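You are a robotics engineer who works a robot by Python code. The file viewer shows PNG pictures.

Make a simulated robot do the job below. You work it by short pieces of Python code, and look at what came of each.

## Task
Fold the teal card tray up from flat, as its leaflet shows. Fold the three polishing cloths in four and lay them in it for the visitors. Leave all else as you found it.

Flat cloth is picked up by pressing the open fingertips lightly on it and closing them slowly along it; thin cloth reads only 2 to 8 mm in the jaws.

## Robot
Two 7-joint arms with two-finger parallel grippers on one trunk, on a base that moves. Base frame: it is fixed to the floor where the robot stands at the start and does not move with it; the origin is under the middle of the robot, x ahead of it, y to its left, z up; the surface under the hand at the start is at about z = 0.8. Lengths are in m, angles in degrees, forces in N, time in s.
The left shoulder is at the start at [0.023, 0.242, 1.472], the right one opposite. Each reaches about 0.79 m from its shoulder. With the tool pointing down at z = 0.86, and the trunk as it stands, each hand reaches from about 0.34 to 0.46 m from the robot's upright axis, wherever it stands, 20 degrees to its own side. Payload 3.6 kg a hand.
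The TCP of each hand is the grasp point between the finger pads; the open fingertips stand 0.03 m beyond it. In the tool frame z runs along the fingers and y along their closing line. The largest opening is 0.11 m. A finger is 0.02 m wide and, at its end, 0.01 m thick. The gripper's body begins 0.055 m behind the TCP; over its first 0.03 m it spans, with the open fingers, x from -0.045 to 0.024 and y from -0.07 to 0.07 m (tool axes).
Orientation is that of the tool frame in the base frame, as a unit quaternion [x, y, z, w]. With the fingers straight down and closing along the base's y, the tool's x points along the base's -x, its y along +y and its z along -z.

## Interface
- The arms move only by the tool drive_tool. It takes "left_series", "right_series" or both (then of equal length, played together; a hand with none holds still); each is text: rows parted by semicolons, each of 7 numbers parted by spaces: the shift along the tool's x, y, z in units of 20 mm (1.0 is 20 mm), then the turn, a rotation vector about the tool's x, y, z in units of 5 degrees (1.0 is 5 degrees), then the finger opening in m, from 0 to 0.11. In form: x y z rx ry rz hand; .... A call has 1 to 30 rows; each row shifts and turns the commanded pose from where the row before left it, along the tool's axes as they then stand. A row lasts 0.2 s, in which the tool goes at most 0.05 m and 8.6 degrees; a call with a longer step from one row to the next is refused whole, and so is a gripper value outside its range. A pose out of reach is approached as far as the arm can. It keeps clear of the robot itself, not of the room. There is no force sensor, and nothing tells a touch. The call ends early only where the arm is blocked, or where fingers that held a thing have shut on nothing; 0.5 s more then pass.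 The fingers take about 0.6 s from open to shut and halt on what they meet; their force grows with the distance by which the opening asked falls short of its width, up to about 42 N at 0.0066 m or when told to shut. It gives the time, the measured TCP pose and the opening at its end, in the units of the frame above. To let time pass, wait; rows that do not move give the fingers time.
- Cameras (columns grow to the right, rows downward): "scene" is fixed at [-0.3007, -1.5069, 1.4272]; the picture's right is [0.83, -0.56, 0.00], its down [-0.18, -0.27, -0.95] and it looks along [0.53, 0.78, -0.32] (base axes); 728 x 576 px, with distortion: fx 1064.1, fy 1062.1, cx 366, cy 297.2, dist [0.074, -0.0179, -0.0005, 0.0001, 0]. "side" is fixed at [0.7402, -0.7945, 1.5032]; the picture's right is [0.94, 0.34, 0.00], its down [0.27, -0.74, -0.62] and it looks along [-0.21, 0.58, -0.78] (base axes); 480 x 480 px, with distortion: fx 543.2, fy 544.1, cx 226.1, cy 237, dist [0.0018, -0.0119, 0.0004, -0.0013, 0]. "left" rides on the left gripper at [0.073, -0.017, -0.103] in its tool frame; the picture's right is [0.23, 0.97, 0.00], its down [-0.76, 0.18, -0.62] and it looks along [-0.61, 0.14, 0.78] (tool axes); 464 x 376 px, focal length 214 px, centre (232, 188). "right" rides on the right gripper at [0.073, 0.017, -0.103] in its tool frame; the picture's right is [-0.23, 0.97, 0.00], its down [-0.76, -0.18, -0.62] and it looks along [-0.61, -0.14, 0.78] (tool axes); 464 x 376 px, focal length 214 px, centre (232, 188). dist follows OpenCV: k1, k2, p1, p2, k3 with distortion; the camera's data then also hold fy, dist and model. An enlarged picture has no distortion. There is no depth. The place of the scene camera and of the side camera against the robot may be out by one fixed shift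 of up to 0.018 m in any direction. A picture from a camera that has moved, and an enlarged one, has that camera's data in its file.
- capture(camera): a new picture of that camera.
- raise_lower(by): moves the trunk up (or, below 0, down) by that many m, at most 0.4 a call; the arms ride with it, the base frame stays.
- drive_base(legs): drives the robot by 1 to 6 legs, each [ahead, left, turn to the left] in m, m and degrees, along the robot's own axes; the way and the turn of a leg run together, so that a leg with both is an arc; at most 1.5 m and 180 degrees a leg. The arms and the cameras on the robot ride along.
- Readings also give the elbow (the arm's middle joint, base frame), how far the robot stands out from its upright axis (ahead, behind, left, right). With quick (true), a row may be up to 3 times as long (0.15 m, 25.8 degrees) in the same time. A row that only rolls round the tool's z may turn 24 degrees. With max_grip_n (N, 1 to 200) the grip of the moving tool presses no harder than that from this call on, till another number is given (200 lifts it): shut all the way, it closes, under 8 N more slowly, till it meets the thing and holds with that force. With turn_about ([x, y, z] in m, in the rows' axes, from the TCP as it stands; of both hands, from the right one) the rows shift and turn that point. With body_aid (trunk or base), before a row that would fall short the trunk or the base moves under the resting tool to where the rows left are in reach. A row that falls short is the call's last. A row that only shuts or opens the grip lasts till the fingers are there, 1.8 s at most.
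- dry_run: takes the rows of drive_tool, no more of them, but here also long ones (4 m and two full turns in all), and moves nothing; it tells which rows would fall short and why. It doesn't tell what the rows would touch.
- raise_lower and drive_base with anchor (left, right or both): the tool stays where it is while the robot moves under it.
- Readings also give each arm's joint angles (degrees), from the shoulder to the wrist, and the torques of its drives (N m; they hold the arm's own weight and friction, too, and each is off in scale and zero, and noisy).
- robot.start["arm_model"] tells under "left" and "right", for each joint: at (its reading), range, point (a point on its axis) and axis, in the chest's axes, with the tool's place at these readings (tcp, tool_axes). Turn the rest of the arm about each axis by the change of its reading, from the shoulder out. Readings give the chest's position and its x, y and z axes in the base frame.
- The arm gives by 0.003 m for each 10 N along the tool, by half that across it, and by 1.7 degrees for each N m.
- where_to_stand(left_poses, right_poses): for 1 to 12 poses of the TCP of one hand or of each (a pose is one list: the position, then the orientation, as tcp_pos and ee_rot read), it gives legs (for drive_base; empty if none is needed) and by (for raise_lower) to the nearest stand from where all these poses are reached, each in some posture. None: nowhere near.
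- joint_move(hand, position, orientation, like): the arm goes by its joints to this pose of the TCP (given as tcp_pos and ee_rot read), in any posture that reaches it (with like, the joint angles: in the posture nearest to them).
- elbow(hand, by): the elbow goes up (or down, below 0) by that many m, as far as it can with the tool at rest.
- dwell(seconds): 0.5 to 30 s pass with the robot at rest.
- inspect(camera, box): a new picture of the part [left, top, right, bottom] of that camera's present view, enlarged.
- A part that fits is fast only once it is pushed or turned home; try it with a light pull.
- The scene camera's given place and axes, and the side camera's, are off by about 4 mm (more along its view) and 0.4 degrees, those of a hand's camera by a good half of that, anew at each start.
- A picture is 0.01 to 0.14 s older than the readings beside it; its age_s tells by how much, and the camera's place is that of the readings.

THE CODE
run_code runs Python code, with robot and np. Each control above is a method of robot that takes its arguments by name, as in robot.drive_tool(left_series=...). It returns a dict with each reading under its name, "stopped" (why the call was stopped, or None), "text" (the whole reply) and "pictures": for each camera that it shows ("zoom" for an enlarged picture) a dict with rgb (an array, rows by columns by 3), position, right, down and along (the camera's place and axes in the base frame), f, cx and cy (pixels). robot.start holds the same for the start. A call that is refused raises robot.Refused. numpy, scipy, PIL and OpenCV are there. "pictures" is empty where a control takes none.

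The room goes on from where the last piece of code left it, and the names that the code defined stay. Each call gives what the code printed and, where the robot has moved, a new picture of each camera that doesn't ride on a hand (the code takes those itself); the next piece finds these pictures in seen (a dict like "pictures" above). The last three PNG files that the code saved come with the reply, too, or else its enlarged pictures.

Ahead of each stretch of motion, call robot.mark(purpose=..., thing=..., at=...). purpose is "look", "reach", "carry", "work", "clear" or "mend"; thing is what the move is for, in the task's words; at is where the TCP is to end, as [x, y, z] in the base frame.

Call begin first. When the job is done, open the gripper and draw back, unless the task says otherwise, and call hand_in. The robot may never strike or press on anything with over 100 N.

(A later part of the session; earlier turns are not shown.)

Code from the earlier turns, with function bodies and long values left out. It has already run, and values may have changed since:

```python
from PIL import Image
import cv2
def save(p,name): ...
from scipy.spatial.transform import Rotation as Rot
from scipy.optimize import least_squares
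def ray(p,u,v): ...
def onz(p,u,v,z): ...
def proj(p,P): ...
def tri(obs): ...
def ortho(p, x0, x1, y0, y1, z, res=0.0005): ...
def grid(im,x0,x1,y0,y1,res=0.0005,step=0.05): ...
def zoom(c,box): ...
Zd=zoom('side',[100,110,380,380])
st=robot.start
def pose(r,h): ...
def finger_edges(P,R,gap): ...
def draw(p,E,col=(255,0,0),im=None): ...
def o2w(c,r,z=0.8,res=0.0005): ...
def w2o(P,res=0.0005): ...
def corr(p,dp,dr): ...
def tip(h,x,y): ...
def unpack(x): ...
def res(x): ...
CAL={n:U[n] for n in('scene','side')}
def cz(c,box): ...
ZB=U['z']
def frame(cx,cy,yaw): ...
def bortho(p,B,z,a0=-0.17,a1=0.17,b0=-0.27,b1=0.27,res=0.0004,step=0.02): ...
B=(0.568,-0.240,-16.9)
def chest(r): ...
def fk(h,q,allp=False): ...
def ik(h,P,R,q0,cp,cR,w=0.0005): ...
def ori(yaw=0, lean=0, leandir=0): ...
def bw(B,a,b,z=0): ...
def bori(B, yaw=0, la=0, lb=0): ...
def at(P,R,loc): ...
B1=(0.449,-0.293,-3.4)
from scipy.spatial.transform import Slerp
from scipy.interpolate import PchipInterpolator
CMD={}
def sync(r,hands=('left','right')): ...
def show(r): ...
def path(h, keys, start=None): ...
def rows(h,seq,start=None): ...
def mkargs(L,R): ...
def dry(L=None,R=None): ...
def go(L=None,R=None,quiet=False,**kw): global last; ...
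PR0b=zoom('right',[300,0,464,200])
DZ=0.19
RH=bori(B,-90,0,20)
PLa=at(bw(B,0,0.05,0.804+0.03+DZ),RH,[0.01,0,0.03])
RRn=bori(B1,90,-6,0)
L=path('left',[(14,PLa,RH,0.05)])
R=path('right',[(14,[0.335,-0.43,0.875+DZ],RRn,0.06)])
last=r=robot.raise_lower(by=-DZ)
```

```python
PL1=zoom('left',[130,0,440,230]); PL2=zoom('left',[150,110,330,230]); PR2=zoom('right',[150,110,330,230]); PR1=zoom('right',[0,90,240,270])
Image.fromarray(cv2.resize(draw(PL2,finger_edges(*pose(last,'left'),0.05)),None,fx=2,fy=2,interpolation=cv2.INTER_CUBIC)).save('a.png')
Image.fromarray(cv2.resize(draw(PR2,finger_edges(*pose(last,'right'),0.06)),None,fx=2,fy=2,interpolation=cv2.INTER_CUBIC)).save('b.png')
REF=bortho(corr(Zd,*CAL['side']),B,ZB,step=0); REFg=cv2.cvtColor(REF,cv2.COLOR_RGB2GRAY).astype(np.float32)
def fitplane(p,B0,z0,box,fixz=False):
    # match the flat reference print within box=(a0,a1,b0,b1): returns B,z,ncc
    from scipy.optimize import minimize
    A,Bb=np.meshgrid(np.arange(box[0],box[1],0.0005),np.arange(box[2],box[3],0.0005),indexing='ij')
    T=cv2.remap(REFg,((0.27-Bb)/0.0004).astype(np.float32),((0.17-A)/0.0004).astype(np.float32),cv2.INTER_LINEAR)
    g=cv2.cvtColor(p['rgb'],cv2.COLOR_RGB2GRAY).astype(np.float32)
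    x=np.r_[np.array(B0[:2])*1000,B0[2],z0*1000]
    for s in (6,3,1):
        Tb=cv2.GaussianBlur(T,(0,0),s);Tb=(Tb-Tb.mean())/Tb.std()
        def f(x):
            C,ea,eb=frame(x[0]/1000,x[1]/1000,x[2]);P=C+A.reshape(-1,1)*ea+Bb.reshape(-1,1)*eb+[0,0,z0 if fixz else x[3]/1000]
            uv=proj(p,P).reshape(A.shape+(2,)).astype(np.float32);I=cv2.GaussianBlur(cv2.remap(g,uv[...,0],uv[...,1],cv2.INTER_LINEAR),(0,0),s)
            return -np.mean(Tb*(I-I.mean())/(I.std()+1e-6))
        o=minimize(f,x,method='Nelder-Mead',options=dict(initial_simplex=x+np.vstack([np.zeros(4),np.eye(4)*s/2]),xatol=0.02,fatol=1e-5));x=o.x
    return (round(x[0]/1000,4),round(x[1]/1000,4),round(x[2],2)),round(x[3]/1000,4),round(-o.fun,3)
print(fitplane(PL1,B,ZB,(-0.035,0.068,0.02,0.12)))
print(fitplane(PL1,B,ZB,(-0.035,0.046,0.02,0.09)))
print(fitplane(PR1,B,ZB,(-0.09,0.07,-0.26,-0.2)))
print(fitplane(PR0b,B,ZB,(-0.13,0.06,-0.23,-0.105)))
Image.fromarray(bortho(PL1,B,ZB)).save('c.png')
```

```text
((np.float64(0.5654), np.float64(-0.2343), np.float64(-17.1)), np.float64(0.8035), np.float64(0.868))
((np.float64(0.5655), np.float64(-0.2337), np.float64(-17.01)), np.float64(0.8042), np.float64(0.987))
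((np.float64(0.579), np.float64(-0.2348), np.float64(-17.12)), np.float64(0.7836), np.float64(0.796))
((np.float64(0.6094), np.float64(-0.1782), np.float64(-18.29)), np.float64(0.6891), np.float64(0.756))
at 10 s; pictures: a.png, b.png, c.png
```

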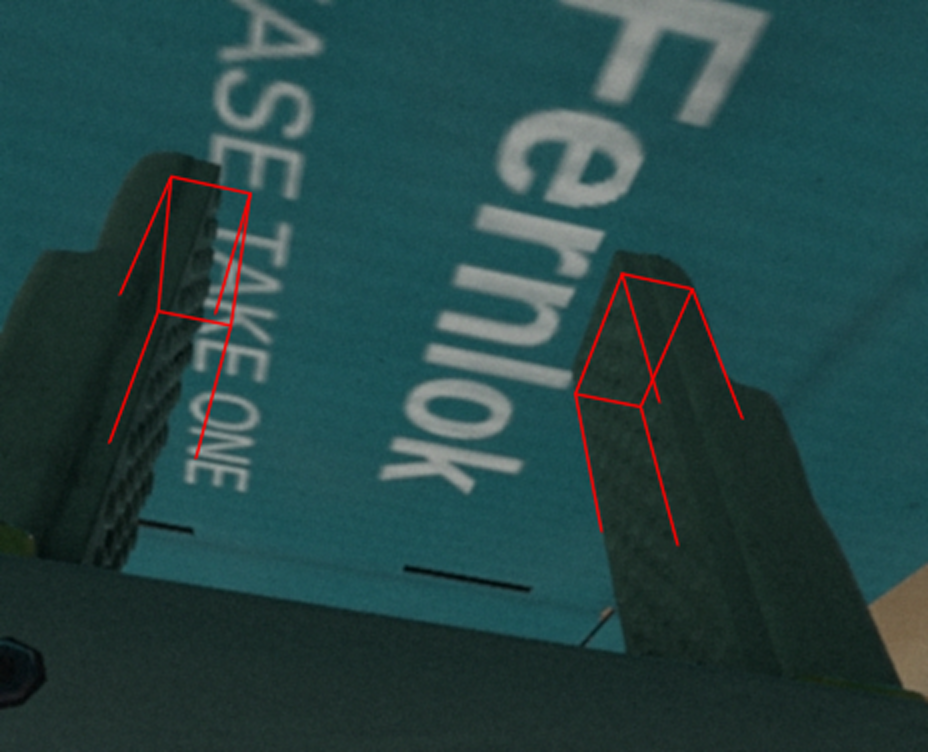

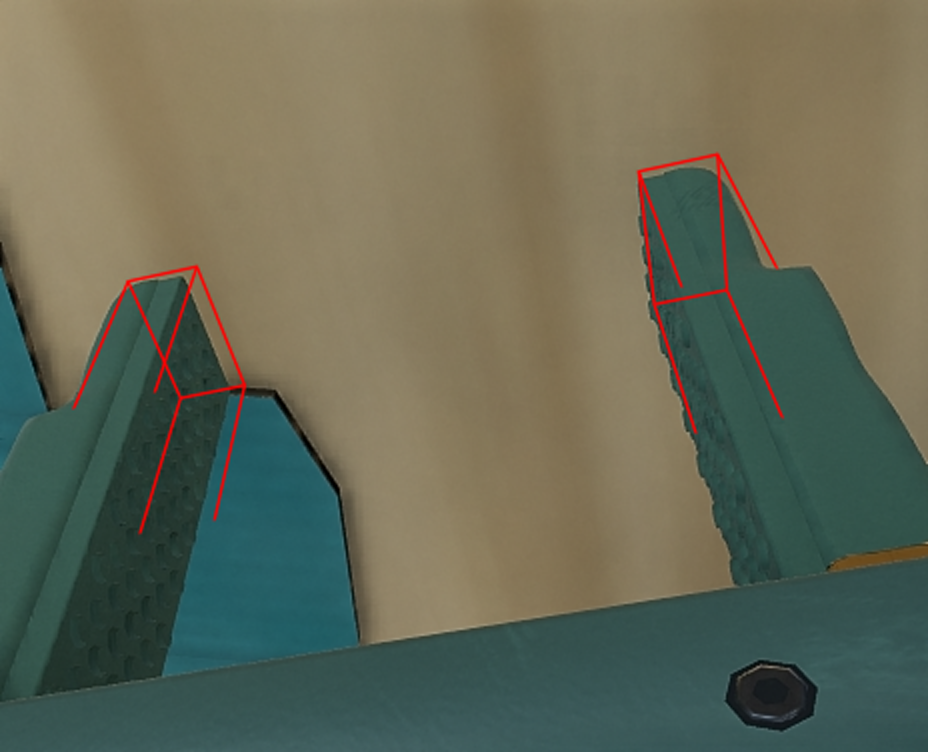

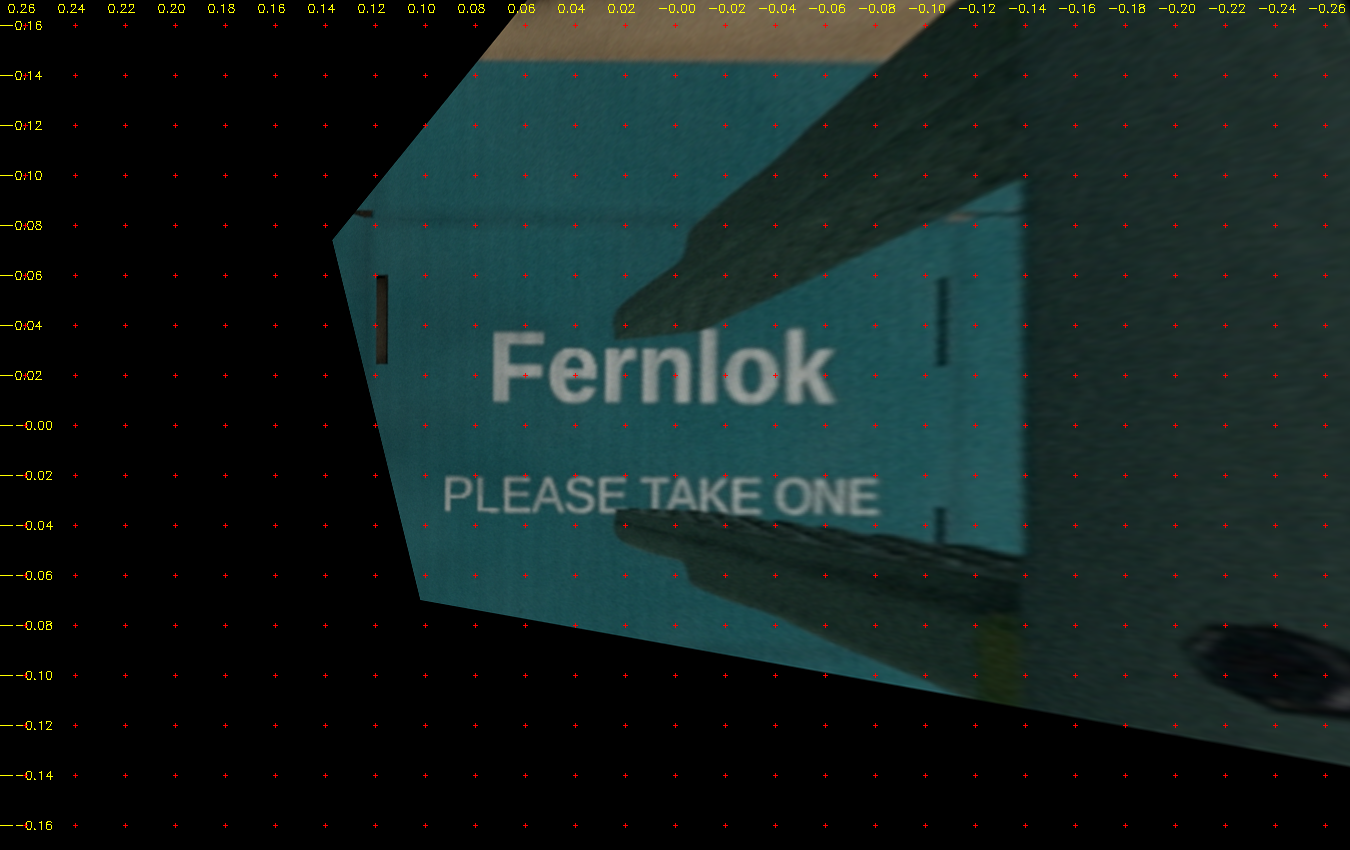

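```python
def totool(p,r,h):
    P,R=pose(r,h);q=dict(p);q['position']=R.inv().apply(np.array(p['position'])-P)
    for k in('right','down','along'):q[k]=R.inv().apply(np.array(p[k]))
    return q
fl={h:totool(robot.capture(camera=h)['pictures'][h],last,h) for h in('left','right')}
zl={'left':totool(PL2,last,'left'),'right':totool(PR2,last,'right')}
HO={'left':[(zl['left'],0.01,-1,0.05,(220,165),0.6),(zl['left'],0.01,1,0.05,(618,251),0.6),(zl['left'],-0.01,1,0.05,(574,372),1.5),
            (fl['left'],0.01,-1,0.11,(289,238),0.6),(fl['left'],0.01,1,0.11,(622,311),0.6),(fl['left'],-0.01,-1,0.11,(290,298),1),(fl['left'],-0.01,1,0.11,(601,353),1)],
    'right':[(zl['right'],0.01,-1,0.06,(181,276),0.6),(zl['right'],0.01,1,0.06,(639,179),0.6),(zl['right'],-0.01,-1,0.06,(229,392),1.5),
            (fl['right'],0.01,-1,0.11,(306,316),0.6),(fl['right'],0.01,1,0.11,(625,249),0.6),(fl['right'],-0.01,-1,0.11,(327,358),1),(fl['right'],-0.01,1,0.11,(626,302),1)]}
def resh(x):
    r=[x[12:14]/0.002]
    for i,h in enumerate(('left','right')):
        dp,dr=x[6*i:6*i+3],x[6*i+3:6*i+6];r+=[dp/0.002,dr/0.003]
        for p,xx,s,g,uv,sd in HO[h]:
            r.append((proj(corr(p,dp,dr),[xx+np.sign(xx)*x[13],s*(g/2+x[12]),0.03])[0]-(np.array(uv)-0.5)/2)/sd)
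    return np.concatenate(r)
s=least_squares(resh,np.zeros(14),x_scale=0.001);print(s.cost,s.x)
HC={'left':(s.x[0:3],s.x[3:6]),'right':(s.x[6:9],s.x[9:12])}
def hc(p,h,r=None):
    P,R=pose(r or last,h); return corr(p,R.apply(HC[h][0]),R.apply(HC[h][1]))
def cz(c,box=None):
    r=robot.inspect(camera=c,box=box) if box else robot.capture(camera=c)
    p=r['pictures']['zoom' if box else c]
    return corr(p,*CAL[c]) if c in CAL else hc(p,c)
print(fitplane(hc(PL1,'left'),B,ZB,(-0.035,0.046,0.025,0.09)))
Image.fromarray(bortho(hc(PR1,'right'),B,ZB)).save('c.png')
```

```text
10.117597738806488 [-0.0031  0.0028  0.0005 -0.0015 -0.0007  0.0018  0.0009  0.0013  0.      0.0005  0.0004 -0.0019  0.0012 -0.0001]
((np.float64(0.5672), np.float64(-0.2375), np.float64(-17.19)), np.float64(0.8049), np.float64(0.987))
at 10 s; pictures: c.png
```

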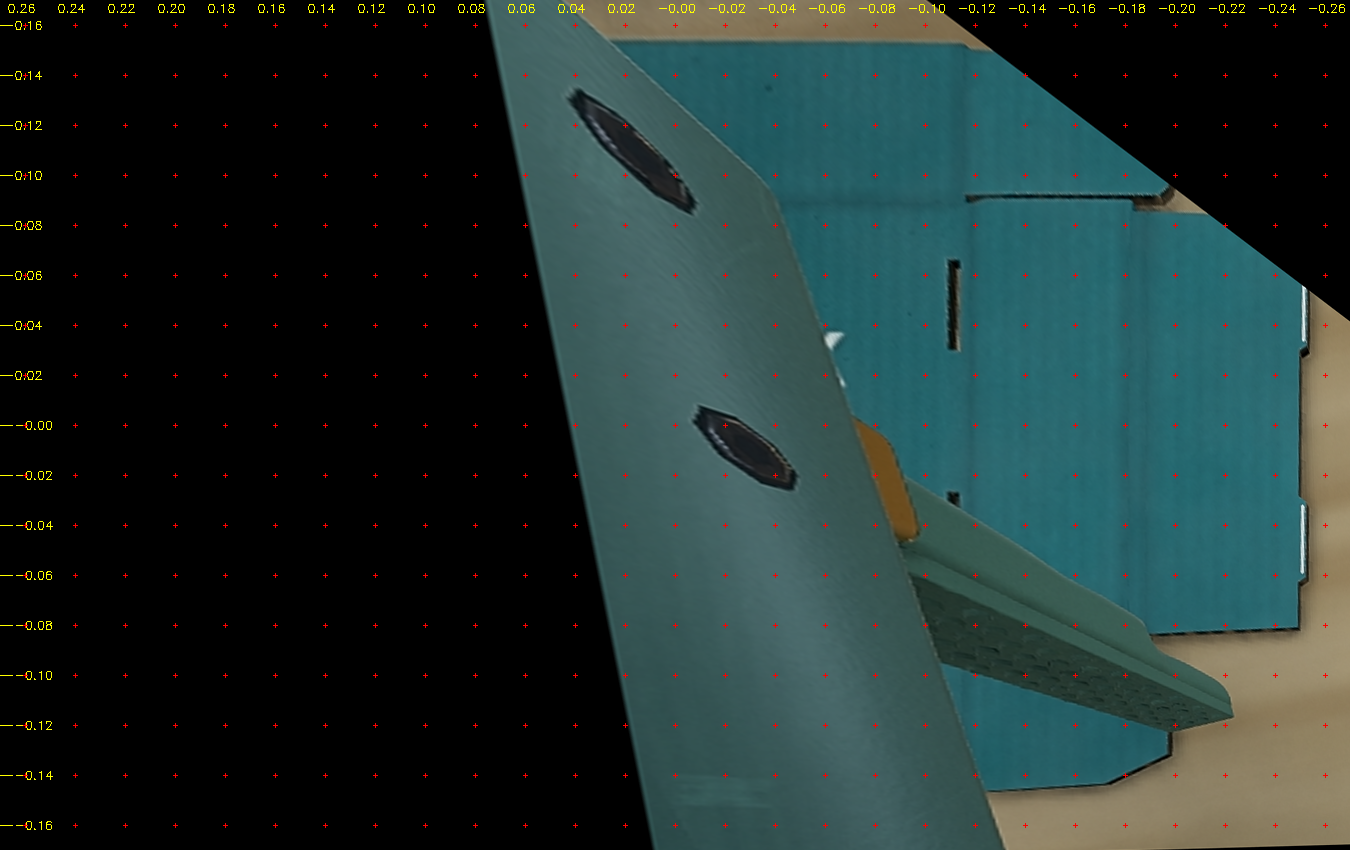

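```python
def force(h,r0,r1):
    q=np.array(r1[h+'_joint angles']);P,Rt,pts,ax=fk(h,q,True);cp,cR=chest(r1)
    tipP=P+Rt@np.array([0,0,0.03])
    J=np.cross(ax,tipP-pts);dt=np.array(r1[h+'_joint torques'])-np.array(r0[h+'_joint torques'])
    w=np.array([1,1,1,1.5,4,4,4.])
    return (cR@np.linalg.lstsq(J*w[:,None],dt*w,rcond=None)[0]).round(1)
r0=last
Pt=at(bw(B,0,0.05,0.802),RH,[0.01,0,0.03])
robot.mark(purpose='reach',thing='teal card tray',at=list(Pt))
r=go(L=path('left',[(3,Pt+[0,0,0.006],RH,0.05),(3,Pt,RH,0.05)]))
print(force('left',r0,r))
PL3=cz('left',[150,20,400,230]);save(PL3,'a.png')
print(fitplane(PL3,B,ZB,(0.0,0.046,0.058,0.09)))
```

```text
t 11.2 stopped None base [0.0591, -0.2703, -3.7] chest z 1.2819
left [ 0.5832 -0.191   0.8363] err mm [0.4 0.3 2.7] deg [-0.3 -0.1  0.1] gap 0.0499 q [45.8, 11.7, -42.3, 56.4, 83.5, -97.2, -50.2] tq [13.15, -0.62, 2.96, 2.93, -0.27, 0.32, 0.03]
right [ 0.3342 -0.429   0.8757] err mm [-0.5  0.1 -0.3] deg [0. 0. 0.] gap 0.06 q [-0.1, 15.9, -33.0, 126.8, 133.7, 140.3, 73.9] tq [3.85, -0.93, 1.46, 5.83, -0.13, -0.12, 0.09]
[ 2.2 -1.4 -7.2]
((np.float64(0.5675), np.float64(-0.2379), np.float64(-16.97)), np.float64(0.8045), np.float64(0.989))
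at 11 s; pictures: scene, side, a.png
```

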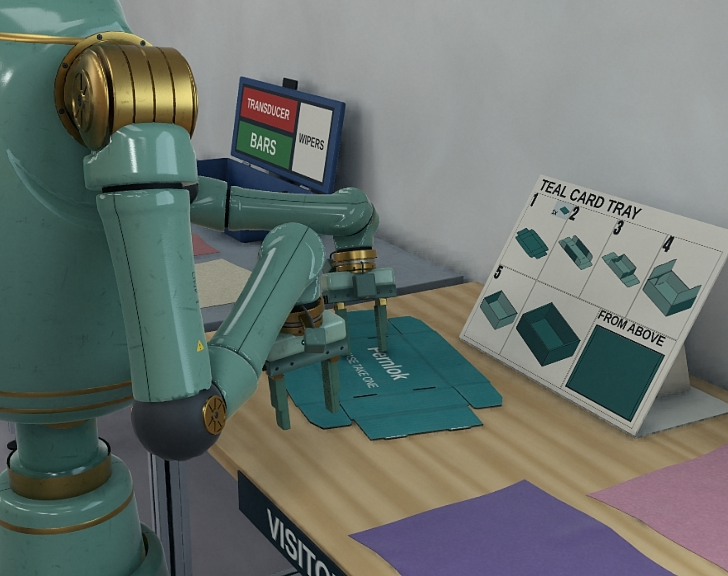

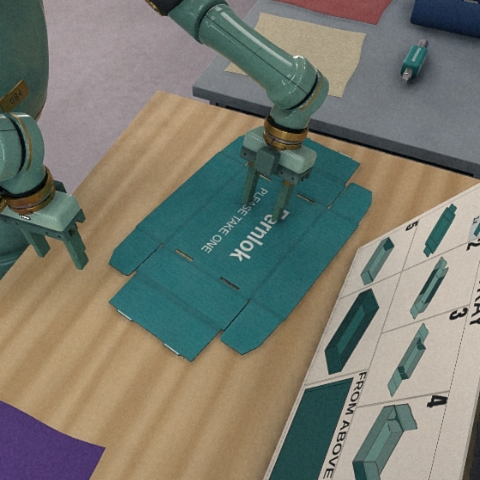

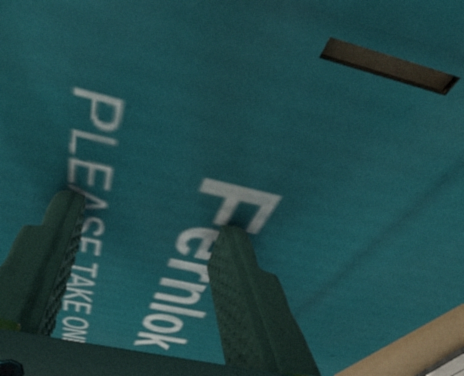

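```python
def lerpB(Ba,Bb,s): return tuple(np.array(Ba)*(1-s)+np.array(Bb)*s)
def holdpose(h,Bx,z,b=0.05,a=0):
    s=1 if h=='left' else -1
    R=bori(Bx,-90*s,0,20*s); return at(bw(Bx,a,b*s,z),R,[0.01,0,0.03]),R
ss=np.array([0.015,0.06,0.14,0.25,0.38,0.51,0.64,0.76,0.86,0.94,0.985,1.0])
seq=[holdpose('left',lerpB(B,B1,s),0.8015)+(0.05,) for s in ss]
robot.mark(purpose='carry',thing='teal card tray',at=list(seq[-1][0]))
r=go(L=seq[:3]); print(force('left',r0,r))
print(fitplane(cz('side',[100,110,380,400]),lerpB(B,B1,0.14),ZB,(-0.15,0.15,-0.26,-0.03),True),lerpB(B,B1,0.14))
```

```text
t 12.2 stopped None base [0.0592, -0.2703, -3.7] chest z 1.2817
left [ 0.5672 -0.1978  0.8363] err mm [2.7 0.5 3.2] deg [ 0.4 -0.4  0.1] gap 0.0502 q [42.7, 13.4, -43.2, 63.8, 82.3, -97.6, -43.7] tq [9.42, -1.6, 1.9, 2.48, 0.45, -0.13, 0.12]
right [ 0.3345 -0.4288  0.8754] err mm [-0.2  0.3 -0.6] deg [0. 0. 0.] gap 0.06 q [-0.1, 15.9, -33.0, 126.7, 133.7, 140.3, 73.9] tq [4.28, -0.25, 1.27, 6.1, -0.15, -0.03, 0.08]
[-3.5 -2.6 -9. ]
((np.float64(0.5575), np.float64(-0.2456), np.float64(-16.13)), np.float64(0.8022), np.float64(0.86)) (np.float64(0.5513399999999999), np.float64(-0.24742), np.float64(-15.01))
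at 12 s; pictures: scene, side, 057_zoom.png
```

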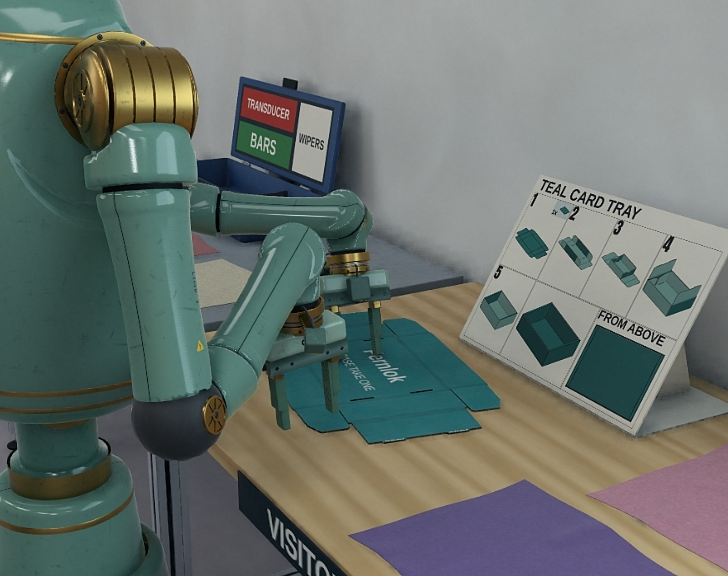

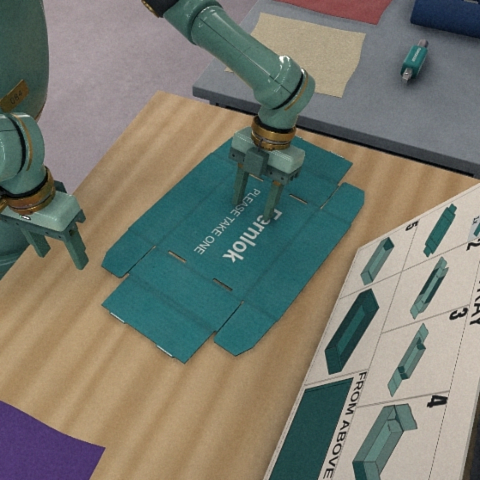

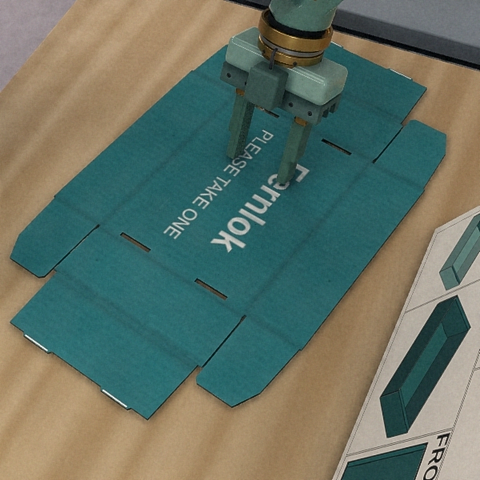

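```python
ss=np.array([0.2,0.31,0.44,0.58,0.71,0.83,0.93,1.0,1.04,1.05])
seq=[holdpose('left',lerpB(B,B1,s),0.8015)+(0.05,) for s in ss]+[holdpose('left',B1,0.801)+(0.05,),holdpose('left',B1,0.800)+(0.05,)]
r=go(L=seq)
pd=cz('side',[0,110,330,440])
B2,_,n=fitplane(pd,B1,ZB,(-0.04,0.155,-0.26,-0.03),True);print(B2,n)
Image.fromarray(bortho(pd,B2,ZB)).save('a.png')
pr=cz('right');Image.fromarray(bortho(pr,B2,0.8055)).save('b.png')
```

```text
t 14.8 stopped None base [0.0589, -0.2704, -3.7] chest z 1.2817
left [ 0.4511 -0.2431  0.8361] err mm [-0.9 -0.9  4.5] deg [-0.5 -0.2  0.1] gap 0.05 q [27.1, 18.7, -48.5, 94.6, 72.4, -96.9, -13.2] tq [8.37, 2.12, 3.3, 1.6, -0.94, -0.42, -0.02]
right [ 0.3335 -0.4287  0.8757] err mm [-1.2  0.4 -0.3] deg [ 0.1 -0.1  0. ] gap 0.06 q [-0.1, 15.9, -33.0, 126.7, 133.7, 140.3, 73.9] tq [4.26, -0.78, 1.49, 5.84, -0.14, -0.07, 0.11]
(np.float64(0.476), np.float64(-0.2866), np.float64(-10.46)) 0.794
at 15 s; pictures: scene, side, a.png, b.png
```

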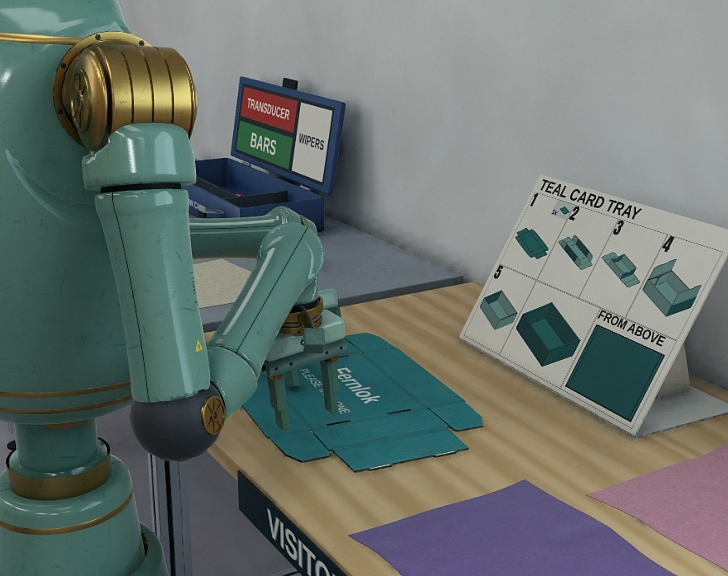

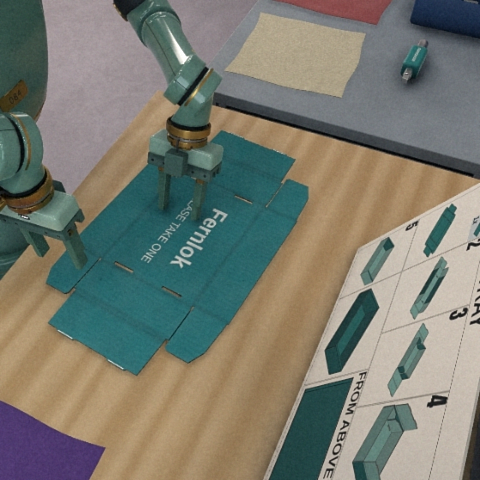

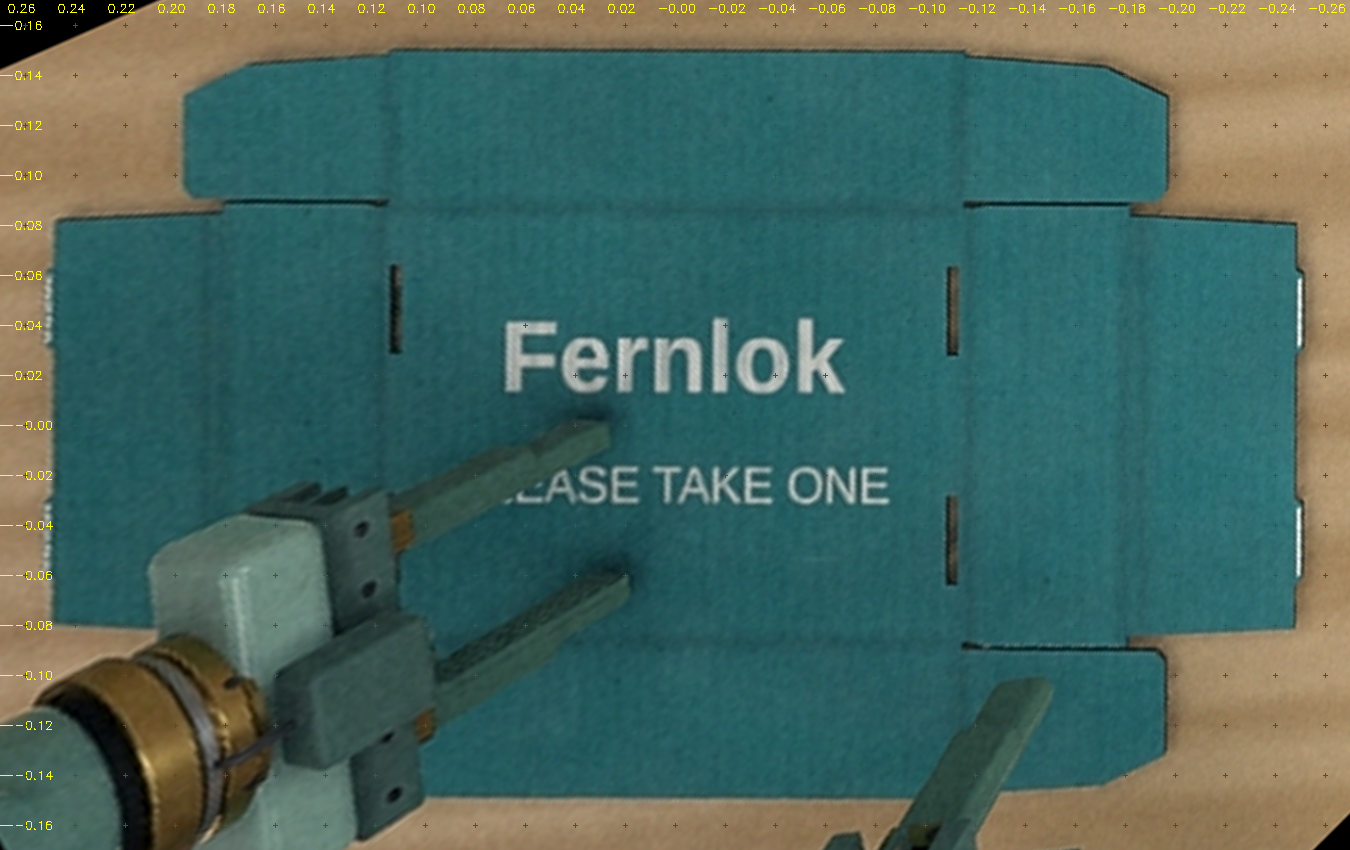

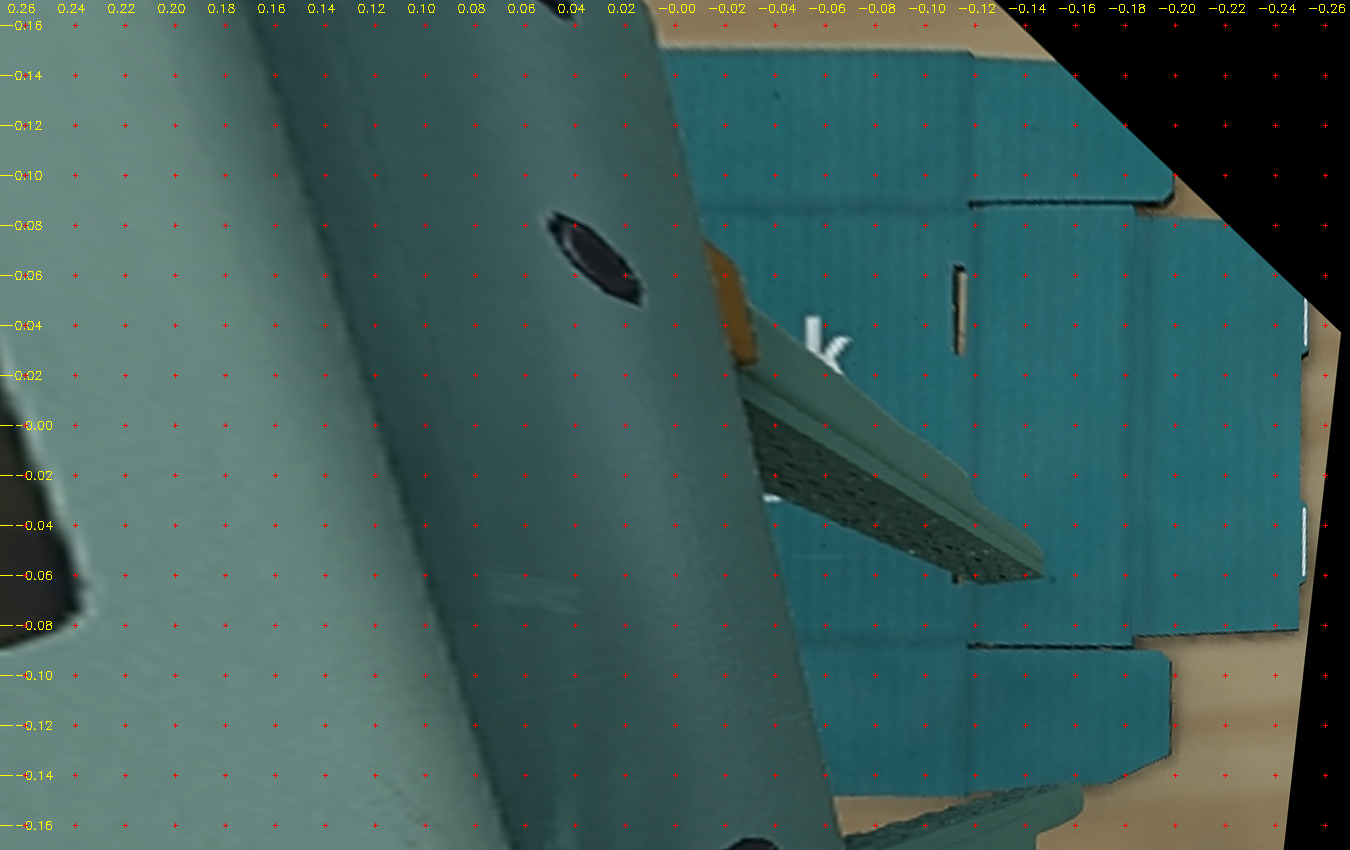

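```python
B2=tuple(float(v) for v in B2)
PADV=0.0012
def wallpose(Bx,s,a,z,gap=0.11,tilt=2.7,b=-0.04):
    # right hand, s=+1 far wall, -1 near wall; (a,z) is the outer finger's pad edge
    R=bori(Bx,90,s*tilt,0); return at(bw(Bx,s*a,b,z),R,[0,-s*(gap/2+PADV),0.03]),R,gap
k1=wallpose(B2,1,0.156,0.835);k2=wallpose(B2,1,0.156,0.811)
R=path('right',[(7,k1[0]+[-0.03,-0.02,0],k1[1],0.11),(3,k2[0]+[0,0,0.008],k2[1],0.11),(2,)+k2])
dry(R=R)
robot.mark(purpose='reach',thing='far long wall of the tray',at=list(k2[0]))
r=go(R=R); r0=r
p=cz('right');Image.fromarray(bortho(p,B2,0.8055)).save('b.png')
p=cz('right',[90,110,250,240]);save(p,'a.png')
```

```text
every row is in reach
t 17.6 stopped None base [0.0591, -0.2703, -3.7] chest z 1.2821
left [ 0.4518 -0.2431  0.8362] err mm [-0.2 -0.9  4.6] deg [ 0.  -0.2  0.1] gap 0.0498 q [27.2, 18.6, -48.7, 94.6, 72.2, -97.3, -12.9] tq [7.95, 1.53, 3.25, 1.35, -0.86, -0.37, 0.06]
right [ 0.5672 -0.3433  0.8438] err mm [-1.1  1.   0.2] deg [ 0.1 -0.3 -0.1] gap 0.11 q [41.9, -15.8, -15.1, 50.0, 141.4, 112.9, 81.5] tq [13.98, -4.74, -0.17, 6.6, -0.11, 0.14, 0.08]
at 18 s; pictures: scene, side, b.png, a.png
```

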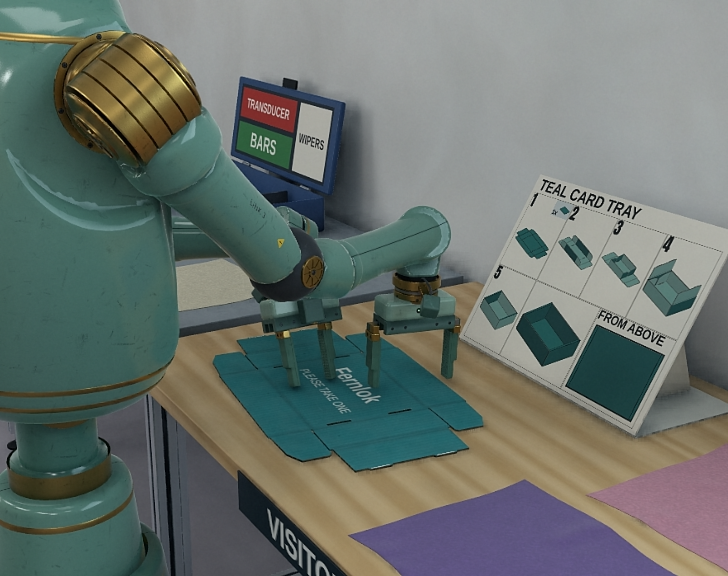

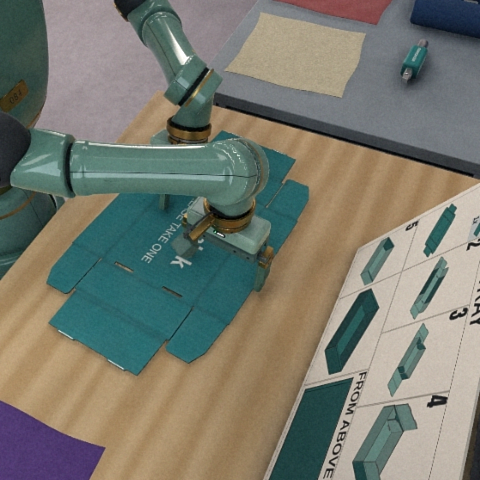

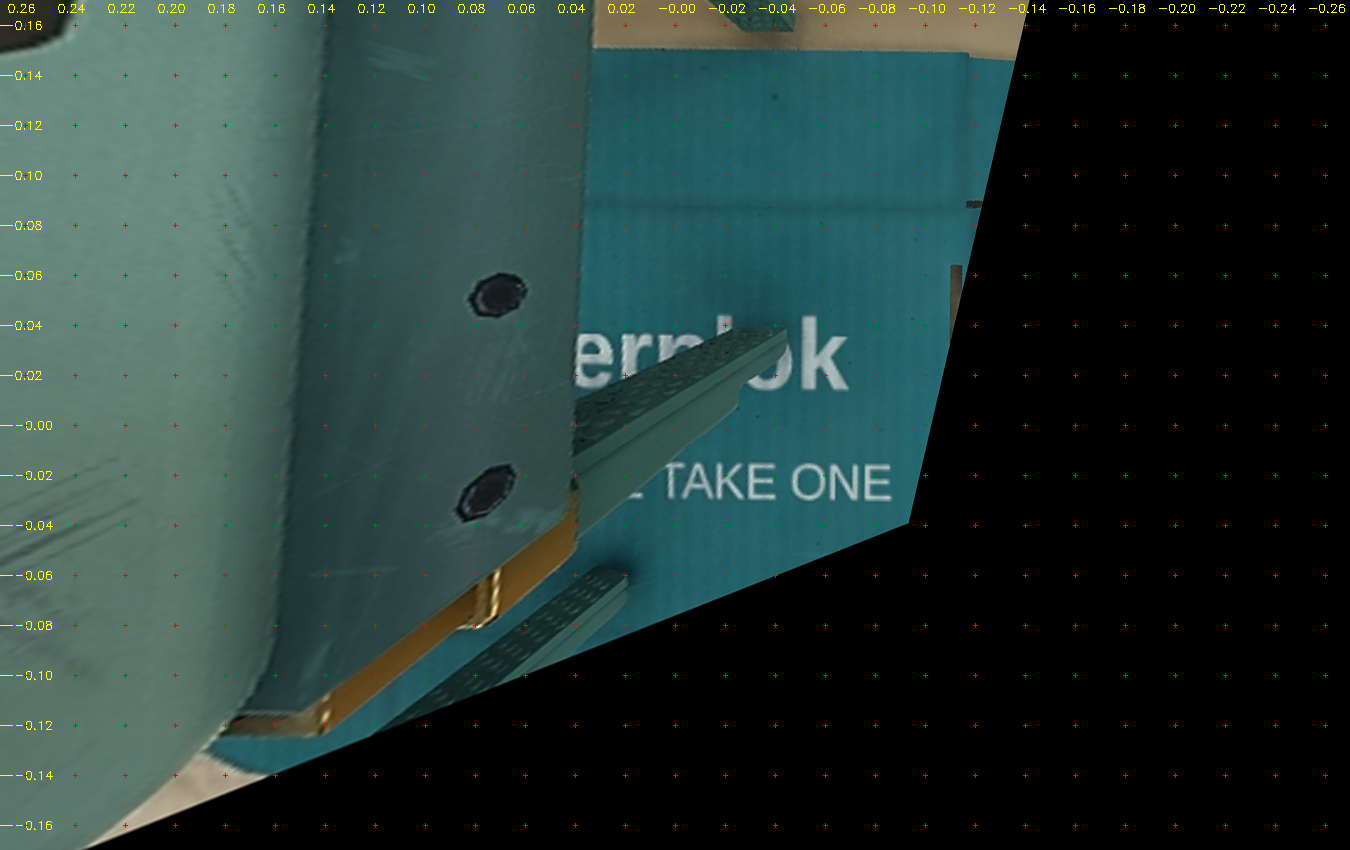

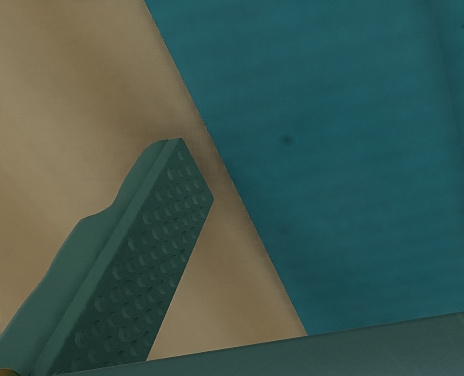

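```python
def padedge(r,Bx,s,h='right',gap=None):
    P,R=pose(r,h);g=r[h+'_finger_gap'];C,ea,eb=frame(*Bx);Q=P+R.apply([0,-s*(g/2+PADV),0.03])-C
    return np.array([Q@ea,Q@eb,Q[2]])
robot.mark(purpose='reach',thing='far long wall of the tray',at=list(wallpose(B2,1,0.1525,0.801)[0]))
r=go(R=[wallpose(B2,1,0.155,0.805),wallpose(B2,1,0.154,0.802),wallpose(B2,1,0.153,0.801)])
print(padedge(r,B2,1),force('right',r0,r))
p=cz('right',[110,130,210,210]);save(p,'a.png')
save(cz('scene',[400,330,500,410]),'b.png')
```

```text
t 18.4 stopped None base [0.0591, -0.2703, -3.7] chest z 1.2821
left [ 0.4518 -0.2431  0.8362] err mm [-0.2 -0.9  4.6] deg [ 0.  -0.2  0.1] gap 0.0498 q [27.2, 18.6, -48.6, 94.5, 72.2, -97.3, -12.9] tq [7.96, 1.46, 3.09, 1.38, -0.87, -0.3, 0.06]
right [ 0.5652 -0.3431  0.8343] err mm [-0.2  0.7  0.7] deg [-0.1 -0.4 -0.3] gap 0.11 q [41.4, -16.2, -14.2, 48.7, 141.5, 110.4, 82.5] tq [12.29, -6.38, -0.67, 5.06, 0.25, 0.44, 0.05]
[ 0.1529 -0.0396  0.8021] [-1.1  2.  -3.2]
at 18 s; pictures: scene, side, a.png, b.png
```

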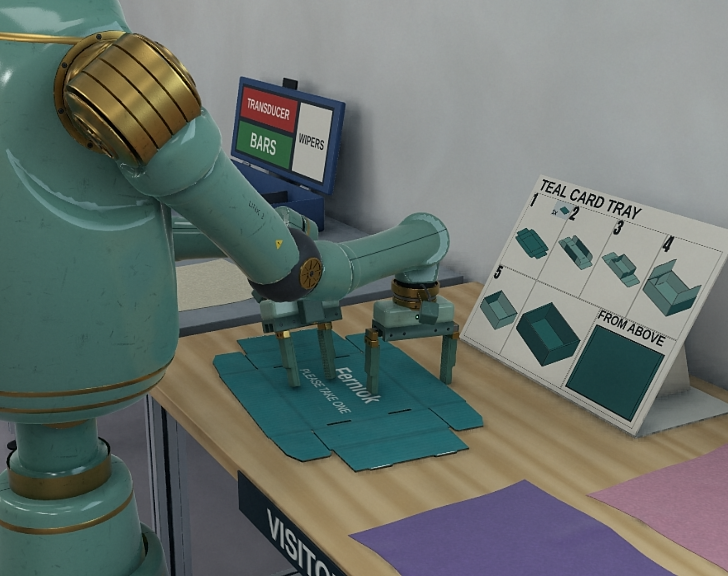

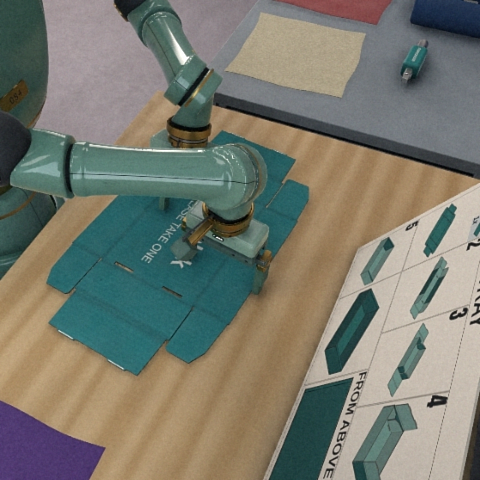

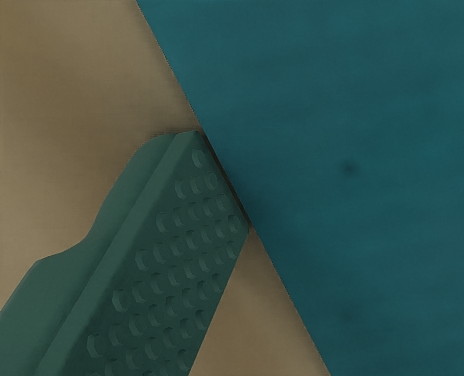

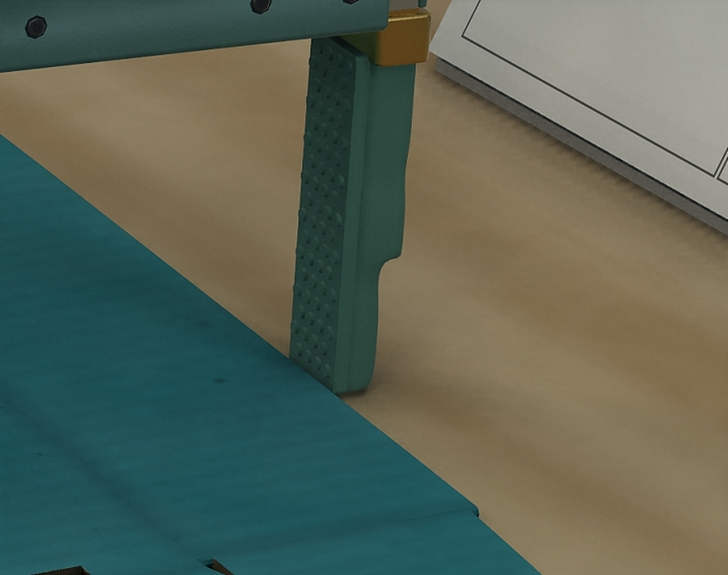

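```python
HA,HZ=0.087,0.8035
def arc(Bx,s,th,r,**k):
    t=np.radians(th); return wallpose(Bx,s,HA+r*np.cos(t),HZ+r*np.sin(t),**k)
R=[wallpose(B2,1,0.150,0.801),wallpose(B2,1,0.147,0.801),wallpose(B2,1,0.1465,0.8015)]+[arc(B2,1,t,rr) for t,rr in[(2,0.0595),(8,0.0592),(16,0.059),(25,0.059),(33,0.059)]]
robot.mark(purpose='work',thing='far long wall of the tray',at=list(R[-1][0]))
r=go(R=R)
print(padedge(r,B2,1),force('right',r0,r))
p=cz('right',[110,130,210,210]);save(p,'a.png')
save(cz('scene',[350,300,500,440]),'b.png')
```

```text
t 21.1 stopped None base [0.0592, -0.2703, -3.7] chest z 1.2822
left [ 0.4517 -0.2429  0.8362] err mm [-0.3 -0.7  4.6] deg [ 0.  -0.2 -0.2] gap 0.0493 q [27.3, 18.6, -48.7, 94.5, 72.3, -97.4, -13.0] tq [7.92, 1.76, 3.24, 1.75, -0.85, -0.24, 0.18]
right [ 0.5495 -0.3409  0.8682] err mm [ 0.4 -0.1 -0. ] deg [ 0.1 -0.3 -0.1] gap 0.11 q [38.2, -12.9, -21.3, 62.3, 139.4, 124.9, 78.4] tq [14.13, -5.03, 0.35, 6.06, -0.01, 0.09, 0.03]
[ 0.137  -0.0401  0.8358] [ 0.6  0.7 -1.2]
at 21 s; pictures: scene, side, a.png, b.png
```

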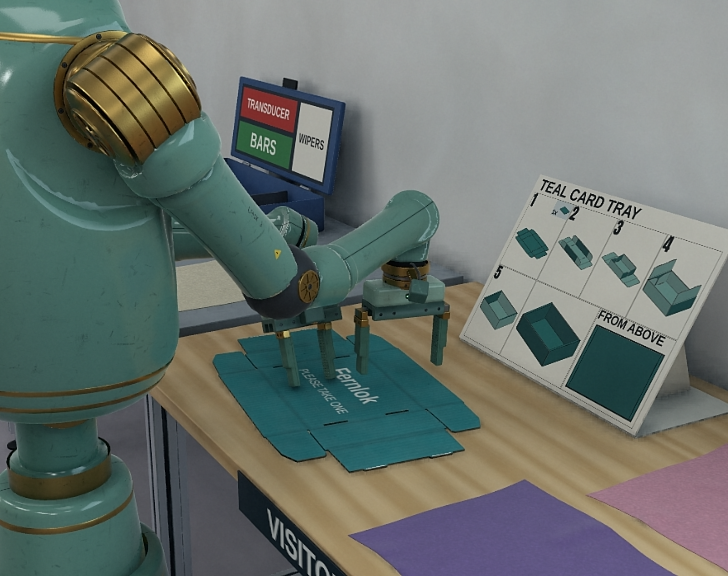

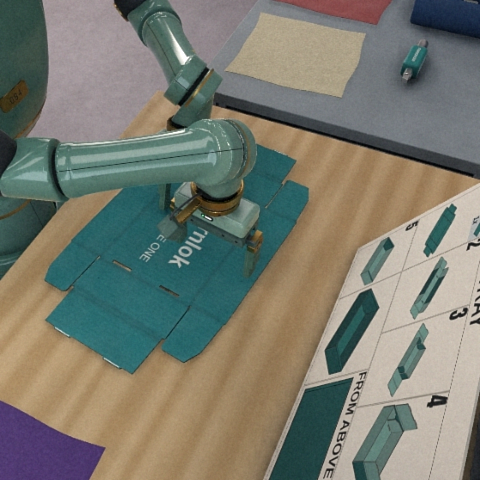

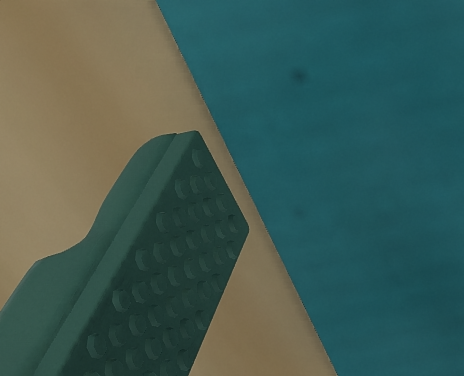

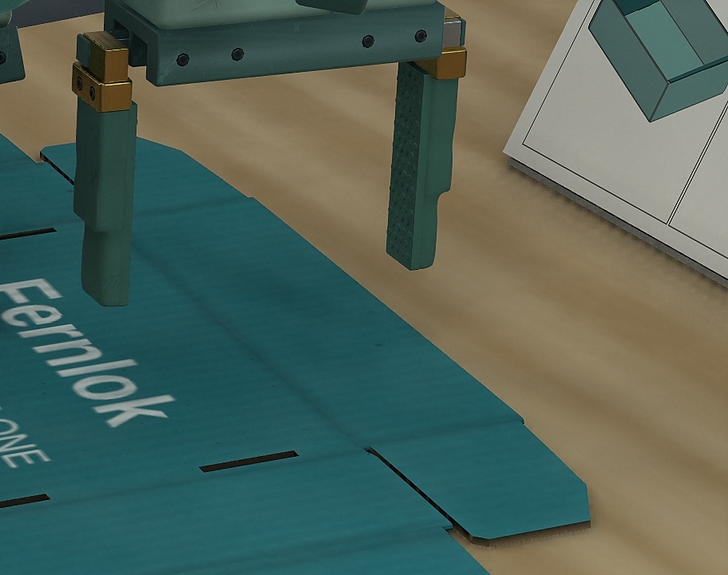

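```python
pd=cz('side',[0,110,330,440])
B3,_,n=fitplane(pd,B2,ZB,(-0.15,0.08,-0.26,-0.09),True);print(B3,n)
ps=cz('scene',[200,310,500,480])
print(fitplane(ps,B2,ZB,(-0.15,0.08,-0.26,-0.02),True))
Image.fromarray(bortho(ps,B3,ZB)).save('a.png')
save(cz('scene',[420,390,500,450]),'b.png')
p=cz('right');Image.fromarray(bortho(p,B3,0.8055)).save('c.png')
```

```text
(np.float64(0.4285), np.float64(-0.3157), np.float64(-10.32)) 0.728
((np.float64(0.4738), np.float64(-0.3071), np.float64(-16.84)), np.float64(0.8245), np.float64(0.182))
at 21 s; pictures: a.png, b.png, c.png
```

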